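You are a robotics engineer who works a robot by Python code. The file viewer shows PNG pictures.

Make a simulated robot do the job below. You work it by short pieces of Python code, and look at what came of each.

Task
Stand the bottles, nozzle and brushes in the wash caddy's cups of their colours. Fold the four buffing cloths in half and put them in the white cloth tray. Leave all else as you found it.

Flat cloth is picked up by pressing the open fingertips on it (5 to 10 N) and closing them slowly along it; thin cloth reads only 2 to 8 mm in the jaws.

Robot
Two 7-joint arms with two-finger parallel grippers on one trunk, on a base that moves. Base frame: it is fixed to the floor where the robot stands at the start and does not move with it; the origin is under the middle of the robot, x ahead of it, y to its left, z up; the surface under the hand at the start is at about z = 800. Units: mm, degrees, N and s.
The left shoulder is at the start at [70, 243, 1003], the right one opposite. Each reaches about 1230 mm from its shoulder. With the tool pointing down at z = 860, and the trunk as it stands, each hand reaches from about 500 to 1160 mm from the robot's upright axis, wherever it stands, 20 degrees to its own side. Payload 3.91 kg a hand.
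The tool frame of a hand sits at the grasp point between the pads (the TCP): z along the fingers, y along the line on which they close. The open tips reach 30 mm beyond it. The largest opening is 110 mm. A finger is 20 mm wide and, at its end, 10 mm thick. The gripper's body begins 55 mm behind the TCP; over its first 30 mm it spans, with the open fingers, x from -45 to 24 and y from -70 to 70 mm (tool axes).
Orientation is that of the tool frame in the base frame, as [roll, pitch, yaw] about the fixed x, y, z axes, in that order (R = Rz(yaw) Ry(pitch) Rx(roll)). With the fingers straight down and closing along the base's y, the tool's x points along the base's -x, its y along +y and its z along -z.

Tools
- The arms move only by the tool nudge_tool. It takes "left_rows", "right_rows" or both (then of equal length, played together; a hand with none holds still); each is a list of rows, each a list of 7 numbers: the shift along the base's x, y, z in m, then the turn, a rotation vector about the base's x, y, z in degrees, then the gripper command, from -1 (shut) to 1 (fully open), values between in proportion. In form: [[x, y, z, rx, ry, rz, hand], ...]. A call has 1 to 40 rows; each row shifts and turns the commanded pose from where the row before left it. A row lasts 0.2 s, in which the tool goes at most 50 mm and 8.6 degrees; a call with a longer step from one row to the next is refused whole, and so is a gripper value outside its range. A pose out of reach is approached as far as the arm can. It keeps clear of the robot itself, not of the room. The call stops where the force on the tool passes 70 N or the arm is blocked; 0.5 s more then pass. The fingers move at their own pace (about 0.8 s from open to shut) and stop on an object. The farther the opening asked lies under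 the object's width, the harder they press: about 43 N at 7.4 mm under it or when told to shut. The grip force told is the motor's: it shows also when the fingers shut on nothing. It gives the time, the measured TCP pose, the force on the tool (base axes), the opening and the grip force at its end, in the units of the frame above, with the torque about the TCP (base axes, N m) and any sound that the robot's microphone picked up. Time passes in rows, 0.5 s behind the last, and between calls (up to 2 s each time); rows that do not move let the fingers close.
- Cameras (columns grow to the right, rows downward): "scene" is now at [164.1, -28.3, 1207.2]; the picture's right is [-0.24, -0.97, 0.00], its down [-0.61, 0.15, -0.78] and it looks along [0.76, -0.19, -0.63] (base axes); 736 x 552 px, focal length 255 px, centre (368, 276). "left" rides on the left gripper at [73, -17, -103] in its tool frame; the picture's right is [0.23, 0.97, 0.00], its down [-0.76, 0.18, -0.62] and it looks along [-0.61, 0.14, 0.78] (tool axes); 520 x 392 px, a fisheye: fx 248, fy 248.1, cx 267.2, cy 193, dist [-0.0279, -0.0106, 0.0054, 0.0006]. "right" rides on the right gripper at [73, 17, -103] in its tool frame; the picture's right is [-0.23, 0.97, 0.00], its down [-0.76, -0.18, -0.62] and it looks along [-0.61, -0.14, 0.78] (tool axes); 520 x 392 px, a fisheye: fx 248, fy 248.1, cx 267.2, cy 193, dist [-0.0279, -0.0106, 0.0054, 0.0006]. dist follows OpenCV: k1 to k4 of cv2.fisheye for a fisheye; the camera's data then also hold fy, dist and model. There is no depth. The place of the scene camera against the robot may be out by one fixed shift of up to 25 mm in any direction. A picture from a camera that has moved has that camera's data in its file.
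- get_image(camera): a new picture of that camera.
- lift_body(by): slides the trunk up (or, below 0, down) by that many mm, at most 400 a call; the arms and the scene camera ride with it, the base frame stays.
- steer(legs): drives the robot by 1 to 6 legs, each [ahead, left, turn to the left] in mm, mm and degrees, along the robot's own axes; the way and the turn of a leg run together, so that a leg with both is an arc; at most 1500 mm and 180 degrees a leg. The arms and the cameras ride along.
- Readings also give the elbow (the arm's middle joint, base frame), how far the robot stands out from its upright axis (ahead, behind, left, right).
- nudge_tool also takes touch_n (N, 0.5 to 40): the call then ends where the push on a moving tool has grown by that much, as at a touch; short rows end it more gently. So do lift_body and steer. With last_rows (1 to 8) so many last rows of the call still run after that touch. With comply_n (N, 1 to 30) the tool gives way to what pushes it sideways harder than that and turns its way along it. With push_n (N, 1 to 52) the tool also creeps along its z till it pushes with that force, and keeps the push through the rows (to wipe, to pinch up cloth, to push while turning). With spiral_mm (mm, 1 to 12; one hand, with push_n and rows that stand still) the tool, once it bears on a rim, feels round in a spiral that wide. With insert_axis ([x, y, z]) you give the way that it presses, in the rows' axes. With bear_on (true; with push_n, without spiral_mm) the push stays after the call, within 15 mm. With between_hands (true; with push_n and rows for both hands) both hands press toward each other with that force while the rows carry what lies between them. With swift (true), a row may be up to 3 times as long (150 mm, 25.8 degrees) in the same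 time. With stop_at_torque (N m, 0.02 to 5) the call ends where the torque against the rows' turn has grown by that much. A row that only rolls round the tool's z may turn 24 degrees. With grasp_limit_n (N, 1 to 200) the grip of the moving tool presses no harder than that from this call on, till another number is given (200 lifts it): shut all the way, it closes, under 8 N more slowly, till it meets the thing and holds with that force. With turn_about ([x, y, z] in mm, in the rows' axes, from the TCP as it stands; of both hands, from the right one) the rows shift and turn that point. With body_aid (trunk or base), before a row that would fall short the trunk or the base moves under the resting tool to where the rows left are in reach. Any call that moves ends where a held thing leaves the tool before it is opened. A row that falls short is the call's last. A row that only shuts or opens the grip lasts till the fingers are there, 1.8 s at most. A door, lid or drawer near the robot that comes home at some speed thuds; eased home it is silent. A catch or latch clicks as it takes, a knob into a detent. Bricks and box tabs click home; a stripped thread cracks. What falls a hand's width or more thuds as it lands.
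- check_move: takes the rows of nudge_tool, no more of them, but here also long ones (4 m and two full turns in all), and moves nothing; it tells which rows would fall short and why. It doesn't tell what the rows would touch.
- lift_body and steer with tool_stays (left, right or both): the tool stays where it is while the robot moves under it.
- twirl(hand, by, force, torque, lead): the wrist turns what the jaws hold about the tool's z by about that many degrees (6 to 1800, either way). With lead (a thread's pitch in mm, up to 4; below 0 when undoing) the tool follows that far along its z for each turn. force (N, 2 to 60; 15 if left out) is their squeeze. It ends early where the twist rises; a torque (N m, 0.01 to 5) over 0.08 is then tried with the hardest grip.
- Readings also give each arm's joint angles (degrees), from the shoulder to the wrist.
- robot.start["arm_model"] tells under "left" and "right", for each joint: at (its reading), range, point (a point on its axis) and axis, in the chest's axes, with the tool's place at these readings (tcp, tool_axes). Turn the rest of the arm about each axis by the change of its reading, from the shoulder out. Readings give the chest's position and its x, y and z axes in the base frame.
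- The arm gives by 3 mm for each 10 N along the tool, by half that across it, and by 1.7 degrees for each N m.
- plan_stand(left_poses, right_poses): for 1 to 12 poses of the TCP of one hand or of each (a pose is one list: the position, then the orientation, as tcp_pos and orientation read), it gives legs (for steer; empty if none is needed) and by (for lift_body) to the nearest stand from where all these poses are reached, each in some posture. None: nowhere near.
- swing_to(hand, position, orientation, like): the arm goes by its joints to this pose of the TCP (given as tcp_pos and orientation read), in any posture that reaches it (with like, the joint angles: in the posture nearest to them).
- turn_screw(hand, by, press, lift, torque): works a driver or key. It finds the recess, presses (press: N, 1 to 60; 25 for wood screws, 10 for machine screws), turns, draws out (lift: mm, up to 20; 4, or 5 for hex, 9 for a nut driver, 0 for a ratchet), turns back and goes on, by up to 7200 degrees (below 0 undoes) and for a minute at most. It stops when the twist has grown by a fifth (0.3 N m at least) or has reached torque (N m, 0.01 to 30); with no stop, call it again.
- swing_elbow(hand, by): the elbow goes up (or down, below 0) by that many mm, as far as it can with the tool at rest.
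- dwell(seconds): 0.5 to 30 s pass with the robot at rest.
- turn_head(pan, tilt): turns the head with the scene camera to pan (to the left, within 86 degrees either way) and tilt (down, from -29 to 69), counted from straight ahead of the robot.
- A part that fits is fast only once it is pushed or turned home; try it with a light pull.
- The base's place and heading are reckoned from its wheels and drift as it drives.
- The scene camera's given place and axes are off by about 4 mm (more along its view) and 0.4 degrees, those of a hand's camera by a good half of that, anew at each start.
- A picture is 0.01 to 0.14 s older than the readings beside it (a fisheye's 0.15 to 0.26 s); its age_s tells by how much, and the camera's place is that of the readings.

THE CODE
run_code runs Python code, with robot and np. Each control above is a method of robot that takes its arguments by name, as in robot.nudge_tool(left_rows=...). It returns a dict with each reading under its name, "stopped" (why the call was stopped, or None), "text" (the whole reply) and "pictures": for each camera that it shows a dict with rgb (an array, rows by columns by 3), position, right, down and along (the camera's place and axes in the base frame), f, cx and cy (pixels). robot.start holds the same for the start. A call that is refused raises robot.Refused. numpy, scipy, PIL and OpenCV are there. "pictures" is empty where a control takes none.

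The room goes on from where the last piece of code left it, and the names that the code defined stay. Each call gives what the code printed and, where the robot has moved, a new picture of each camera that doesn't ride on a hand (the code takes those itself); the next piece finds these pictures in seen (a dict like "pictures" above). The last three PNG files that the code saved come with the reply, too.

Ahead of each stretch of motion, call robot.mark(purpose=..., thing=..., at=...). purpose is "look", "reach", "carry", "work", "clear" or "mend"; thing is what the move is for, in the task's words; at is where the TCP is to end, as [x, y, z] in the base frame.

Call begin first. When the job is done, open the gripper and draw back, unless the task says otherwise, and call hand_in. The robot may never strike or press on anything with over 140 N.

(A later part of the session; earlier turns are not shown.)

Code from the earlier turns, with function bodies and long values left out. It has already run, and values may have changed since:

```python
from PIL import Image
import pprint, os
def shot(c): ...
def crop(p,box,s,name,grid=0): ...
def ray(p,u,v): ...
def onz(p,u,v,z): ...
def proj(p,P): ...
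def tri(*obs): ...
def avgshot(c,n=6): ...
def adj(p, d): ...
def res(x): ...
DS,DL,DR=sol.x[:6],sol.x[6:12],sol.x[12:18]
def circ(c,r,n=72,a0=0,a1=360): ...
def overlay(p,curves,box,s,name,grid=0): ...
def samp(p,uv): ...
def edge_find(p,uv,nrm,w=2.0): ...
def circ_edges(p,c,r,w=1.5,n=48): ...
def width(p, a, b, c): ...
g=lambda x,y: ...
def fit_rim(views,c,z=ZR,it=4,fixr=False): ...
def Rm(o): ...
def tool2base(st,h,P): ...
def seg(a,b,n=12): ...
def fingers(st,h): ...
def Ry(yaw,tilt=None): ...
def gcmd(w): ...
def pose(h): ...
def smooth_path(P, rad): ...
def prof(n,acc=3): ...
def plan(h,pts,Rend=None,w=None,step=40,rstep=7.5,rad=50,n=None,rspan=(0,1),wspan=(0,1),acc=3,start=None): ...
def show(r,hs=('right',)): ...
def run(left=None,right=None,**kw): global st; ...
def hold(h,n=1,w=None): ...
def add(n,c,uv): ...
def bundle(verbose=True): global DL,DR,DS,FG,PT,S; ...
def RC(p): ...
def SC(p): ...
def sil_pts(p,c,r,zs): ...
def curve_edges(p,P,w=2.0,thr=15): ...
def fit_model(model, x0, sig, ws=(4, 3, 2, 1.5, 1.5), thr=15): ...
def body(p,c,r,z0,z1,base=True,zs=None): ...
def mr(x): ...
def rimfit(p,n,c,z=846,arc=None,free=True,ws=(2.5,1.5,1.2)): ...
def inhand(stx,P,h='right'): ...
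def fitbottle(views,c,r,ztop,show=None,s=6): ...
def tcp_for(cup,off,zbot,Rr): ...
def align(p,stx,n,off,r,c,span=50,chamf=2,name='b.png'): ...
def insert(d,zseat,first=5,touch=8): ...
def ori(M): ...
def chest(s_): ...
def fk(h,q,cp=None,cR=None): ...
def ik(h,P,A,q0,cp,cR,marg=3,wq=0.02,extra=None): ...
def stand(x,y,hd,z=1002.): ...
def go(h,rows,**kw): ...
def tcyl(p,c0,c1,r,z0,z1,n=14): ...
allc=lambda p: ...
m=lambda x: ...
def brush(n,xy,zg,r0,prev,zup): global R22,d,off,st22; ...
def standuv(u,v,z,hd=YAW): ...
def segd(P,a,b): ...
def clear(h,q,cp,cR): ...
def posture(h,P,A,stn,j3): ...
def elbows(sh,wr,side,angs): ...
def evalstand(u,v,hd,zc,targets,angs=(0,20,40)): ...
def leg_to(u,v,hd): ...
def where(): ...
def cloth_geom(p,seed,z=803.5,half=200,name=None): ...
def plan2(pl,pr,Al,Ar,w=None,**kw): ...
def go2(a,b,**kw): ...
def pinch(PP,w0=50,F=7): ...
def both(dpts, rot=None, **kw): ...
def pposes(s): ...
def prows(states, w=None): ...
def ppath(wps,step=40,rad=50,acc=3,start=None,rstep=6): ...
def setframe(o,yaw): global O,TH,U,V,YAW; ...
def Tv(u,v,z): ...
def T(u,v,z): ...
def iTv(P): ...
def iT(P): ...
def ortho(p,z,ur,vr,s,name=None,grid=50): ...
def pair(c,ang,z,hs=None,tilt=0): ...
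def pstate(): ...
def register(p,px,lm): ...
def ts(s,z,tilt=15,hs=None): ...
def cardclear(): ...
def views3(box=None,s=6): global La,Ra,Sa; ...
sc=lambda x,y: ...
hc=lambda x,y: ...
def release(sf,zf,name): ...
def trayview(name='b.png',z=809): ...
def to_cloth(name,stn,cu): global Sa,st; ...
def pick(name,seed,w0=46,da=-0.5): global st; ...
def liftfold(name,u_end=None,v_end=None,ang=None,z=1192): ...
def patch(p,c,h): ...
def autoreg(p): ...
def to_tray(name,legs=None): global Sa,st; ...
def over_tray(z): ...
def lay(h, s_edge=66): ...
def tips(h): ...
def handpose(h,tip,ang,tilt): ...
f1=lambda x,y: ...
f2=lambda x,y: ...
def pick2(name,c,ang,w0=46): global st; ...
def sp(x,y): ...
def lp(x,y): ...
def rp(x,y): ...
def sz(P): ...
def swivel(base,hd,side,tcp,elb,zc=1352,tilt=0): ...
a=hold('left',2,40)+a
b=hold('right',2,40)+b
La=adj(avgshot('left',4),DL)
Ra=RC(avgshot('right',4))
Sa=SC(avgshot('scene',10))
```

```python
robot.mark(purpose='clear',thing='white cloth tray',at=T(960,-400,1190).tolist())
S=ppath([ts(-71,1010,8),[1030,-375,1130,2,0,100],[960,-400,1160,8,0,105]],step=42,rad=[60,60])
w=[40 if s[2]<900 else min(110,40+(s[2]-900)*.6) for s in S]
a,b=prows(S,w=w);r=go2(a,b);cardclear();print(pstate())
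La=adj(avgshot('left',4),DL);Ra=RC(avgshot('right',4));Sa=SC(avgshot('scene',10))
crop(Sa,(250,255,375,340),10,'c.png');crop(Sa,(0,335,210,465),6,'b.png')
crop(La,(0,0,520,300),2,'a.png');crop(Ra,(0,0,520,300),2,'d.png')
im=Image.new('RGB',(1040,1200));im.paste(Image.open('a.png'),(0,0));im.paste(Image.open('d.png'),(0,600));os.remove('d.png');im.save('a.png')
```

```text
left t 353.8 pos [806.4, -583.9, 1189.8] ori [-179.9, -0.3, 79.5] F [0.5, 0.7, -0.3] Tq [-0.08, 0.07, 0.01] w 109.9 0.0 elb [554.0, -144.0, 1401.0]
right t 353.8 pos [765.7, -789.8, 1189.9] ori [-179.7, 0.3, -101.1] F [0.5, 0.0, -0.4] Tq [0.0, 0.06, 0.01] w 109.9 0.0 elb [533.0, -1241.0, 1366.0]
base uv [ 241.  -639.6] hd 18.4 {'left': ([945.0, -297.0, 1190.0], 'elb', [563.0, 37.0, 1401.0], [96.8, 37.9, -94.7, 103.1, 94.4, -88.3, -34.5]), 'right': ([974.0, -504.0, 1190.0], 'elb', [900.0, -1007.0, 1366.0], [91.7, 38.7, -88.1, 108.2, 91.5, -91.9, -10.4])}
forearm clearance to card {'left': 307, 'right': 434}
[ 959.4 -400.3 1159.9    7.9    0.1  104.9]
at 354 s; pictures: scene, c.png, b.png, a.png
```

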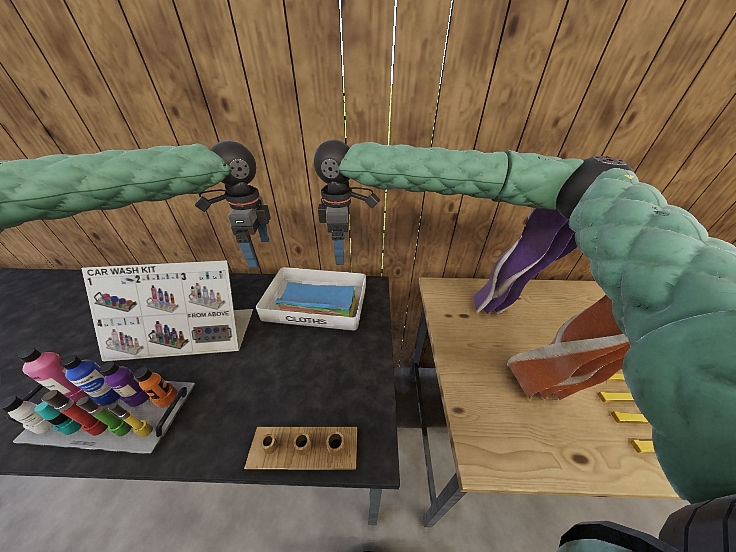

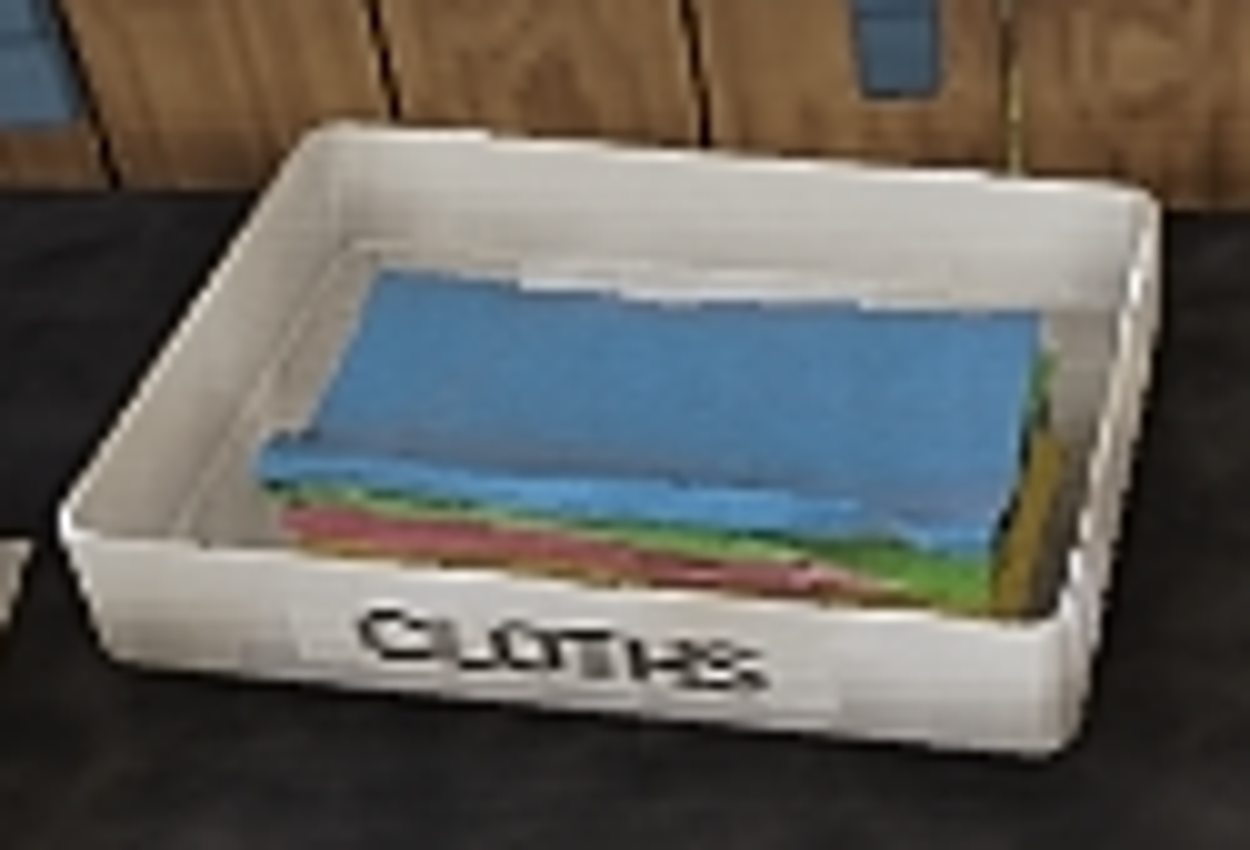

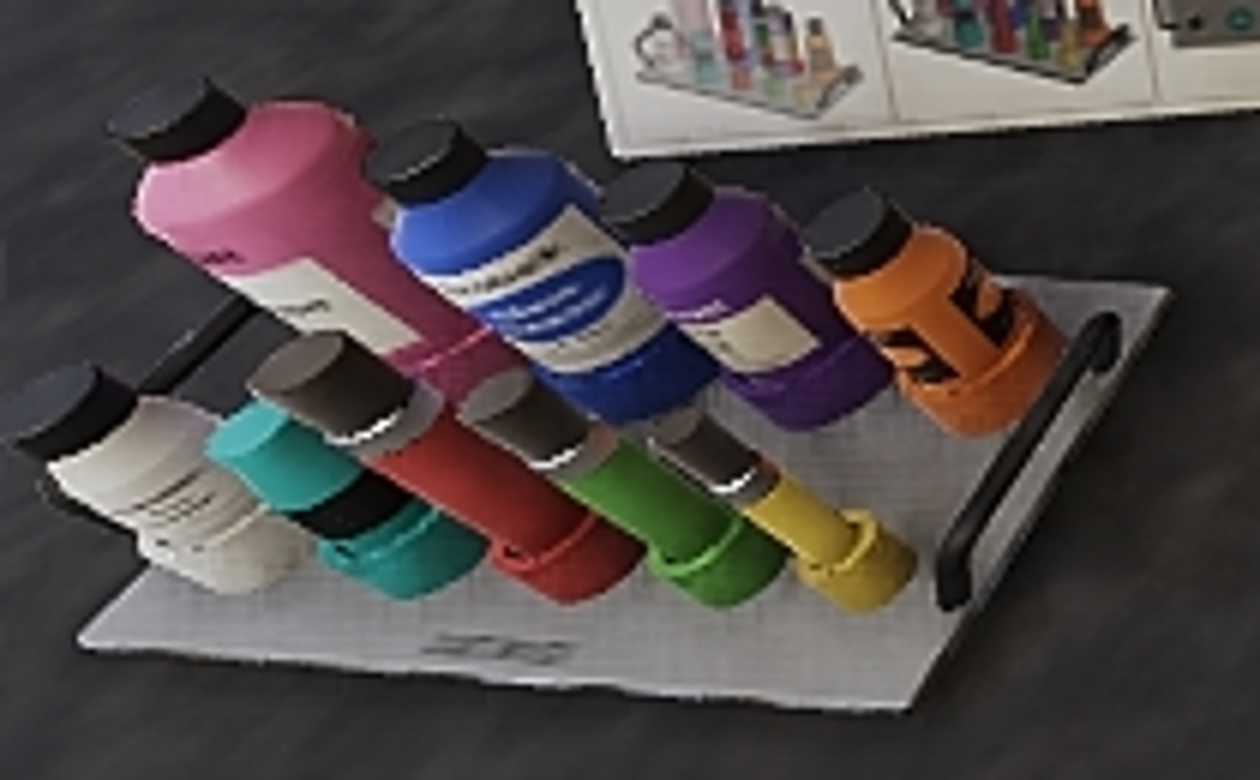

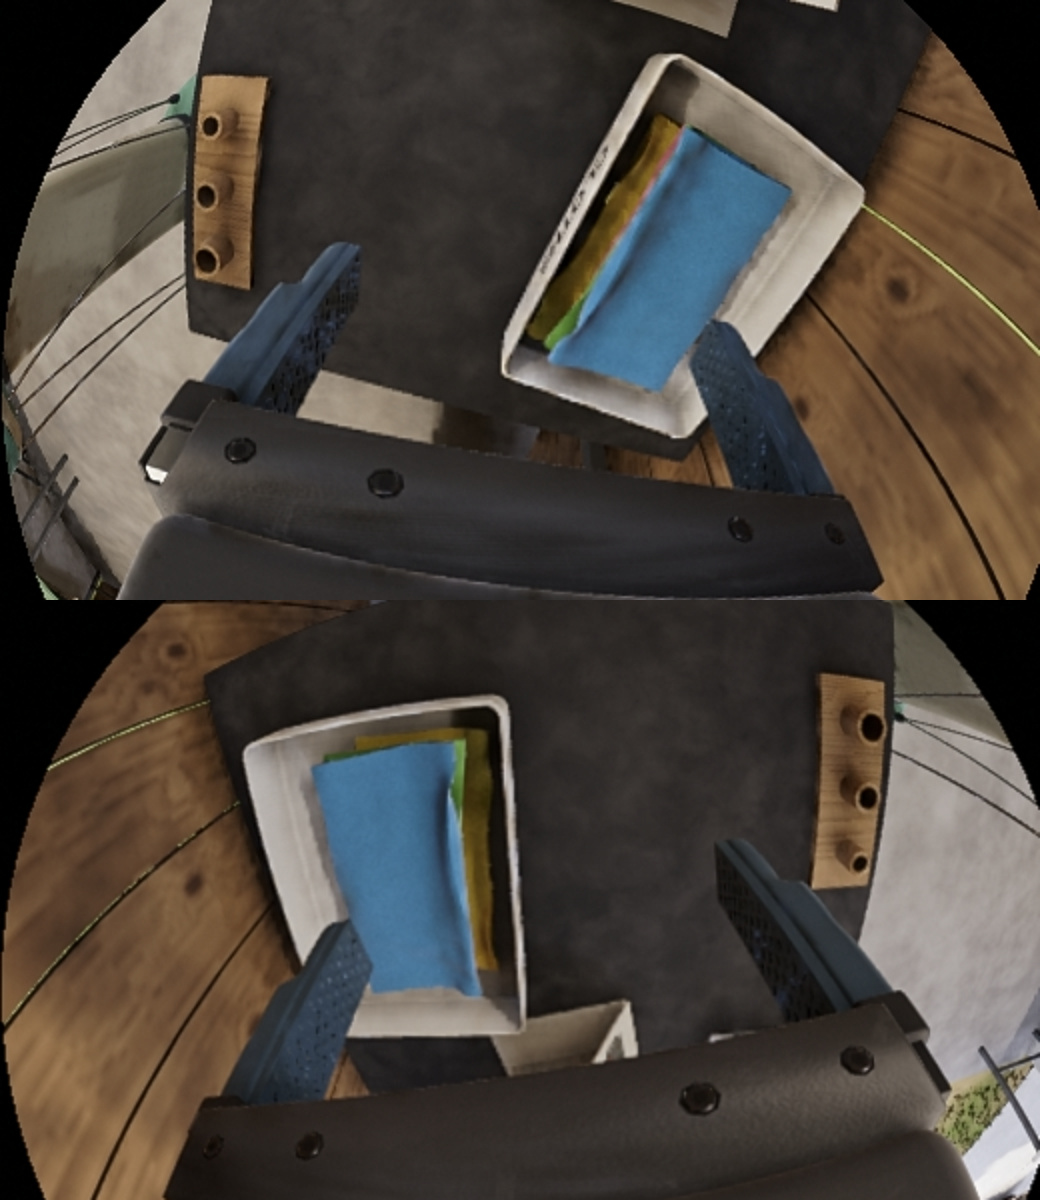

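```python
La=adj(avgshot('left',8),DL);Ra=RC(avgshot('right',8))
ortho(La,850,(980,1280),(-580,-160),2.5,'a.png',50);ortho(Ra,850,(980,1280),(-580,-160),2.5,'b.png',50)
autoreg(Sa)
crop(robot.start['pictures']['scene'],(0,0,736,552),1.5,'c.png')
```

```text
boardFL 0.99 1 -1; boardFR 0.97 0 0; cadNR 0.97 1 0; cadFR 0.96 0 0; cardR 0.99 0 -1; cardL 0.98 1 0; trayNLb 0.99 1 1; trayNRb 0.99 0 0; 
frame [9.77, 4.03, -19.01] res [-0.2  1.1  0.3 -0.1 -0.4  0.1  0.5 -0.3  0.8  0.6 -0.3 -0.  -0.9 -1.   0.2 -0.3]
at 354 s; pictures: a.png, b.png, c.png
```

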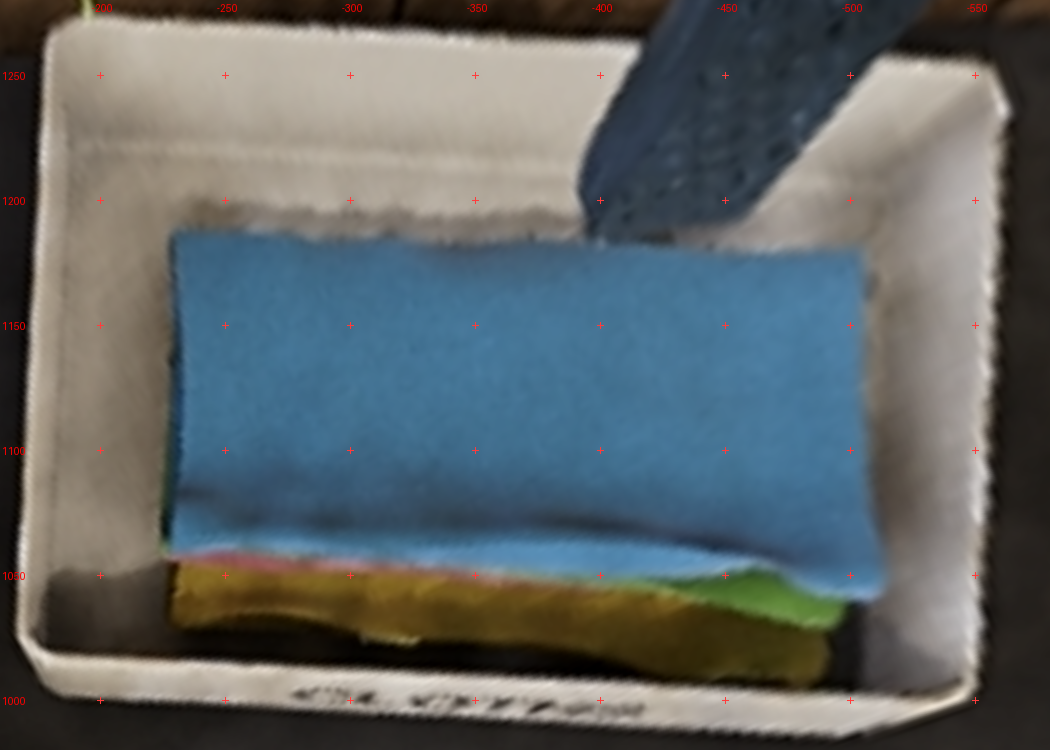

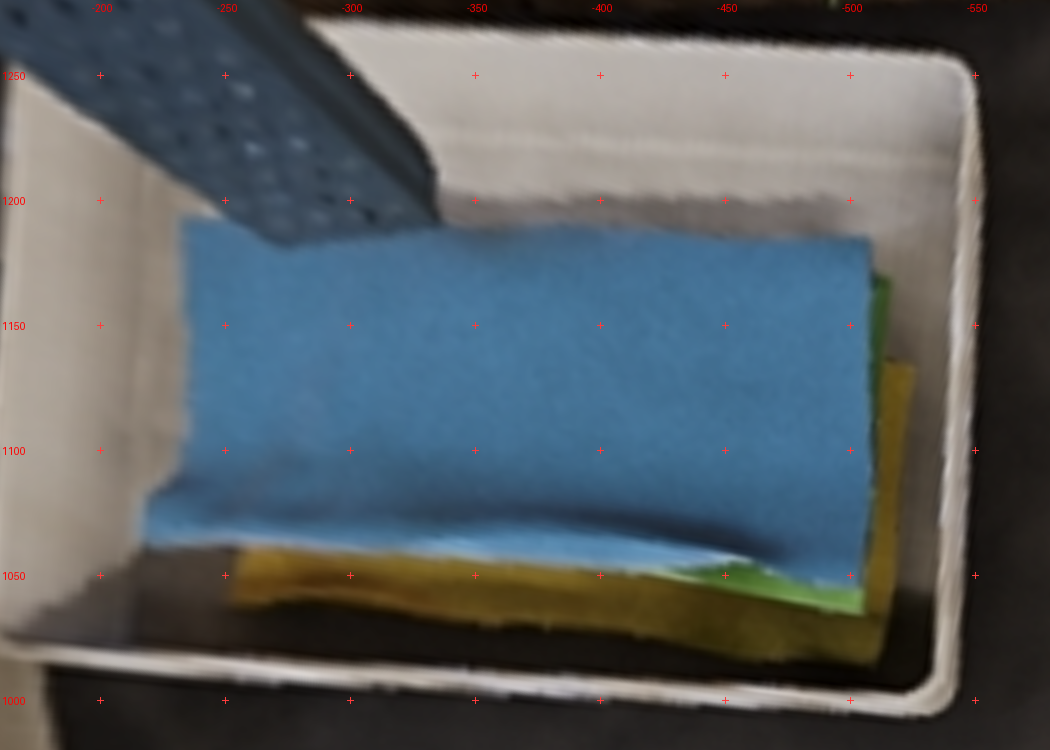

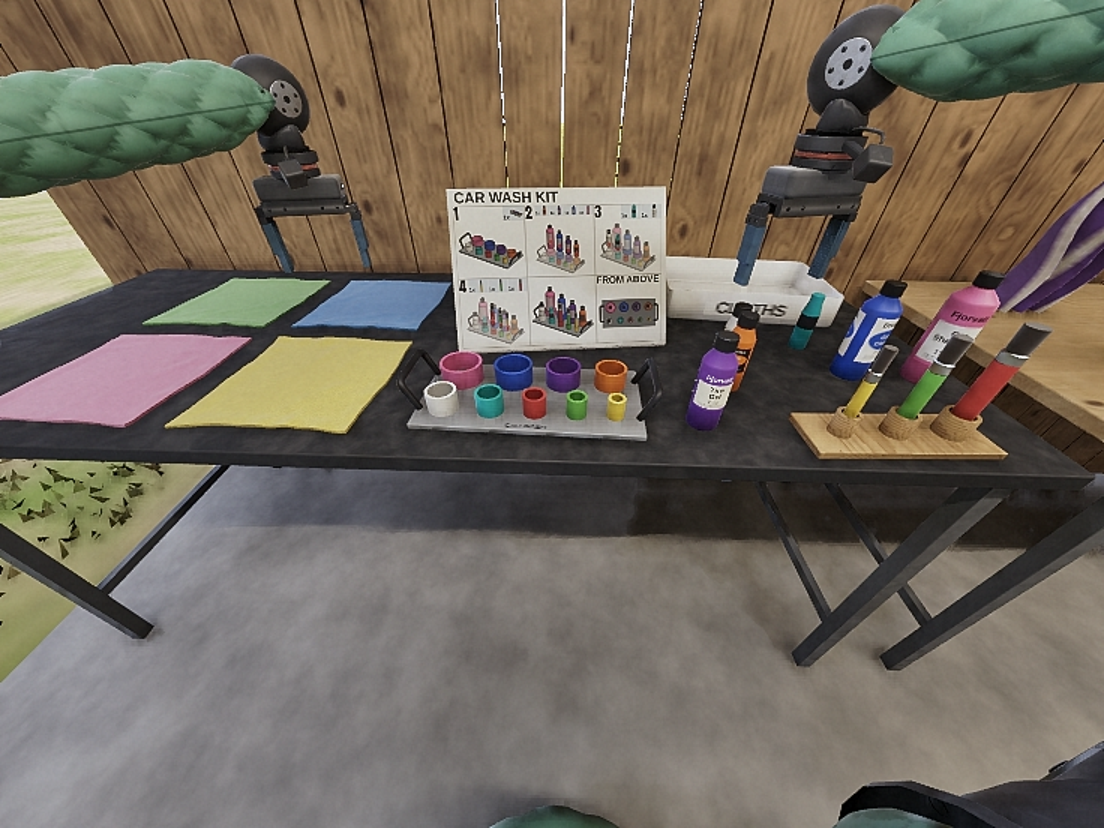

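Request:
hand_in()

```text
Handed in.
```

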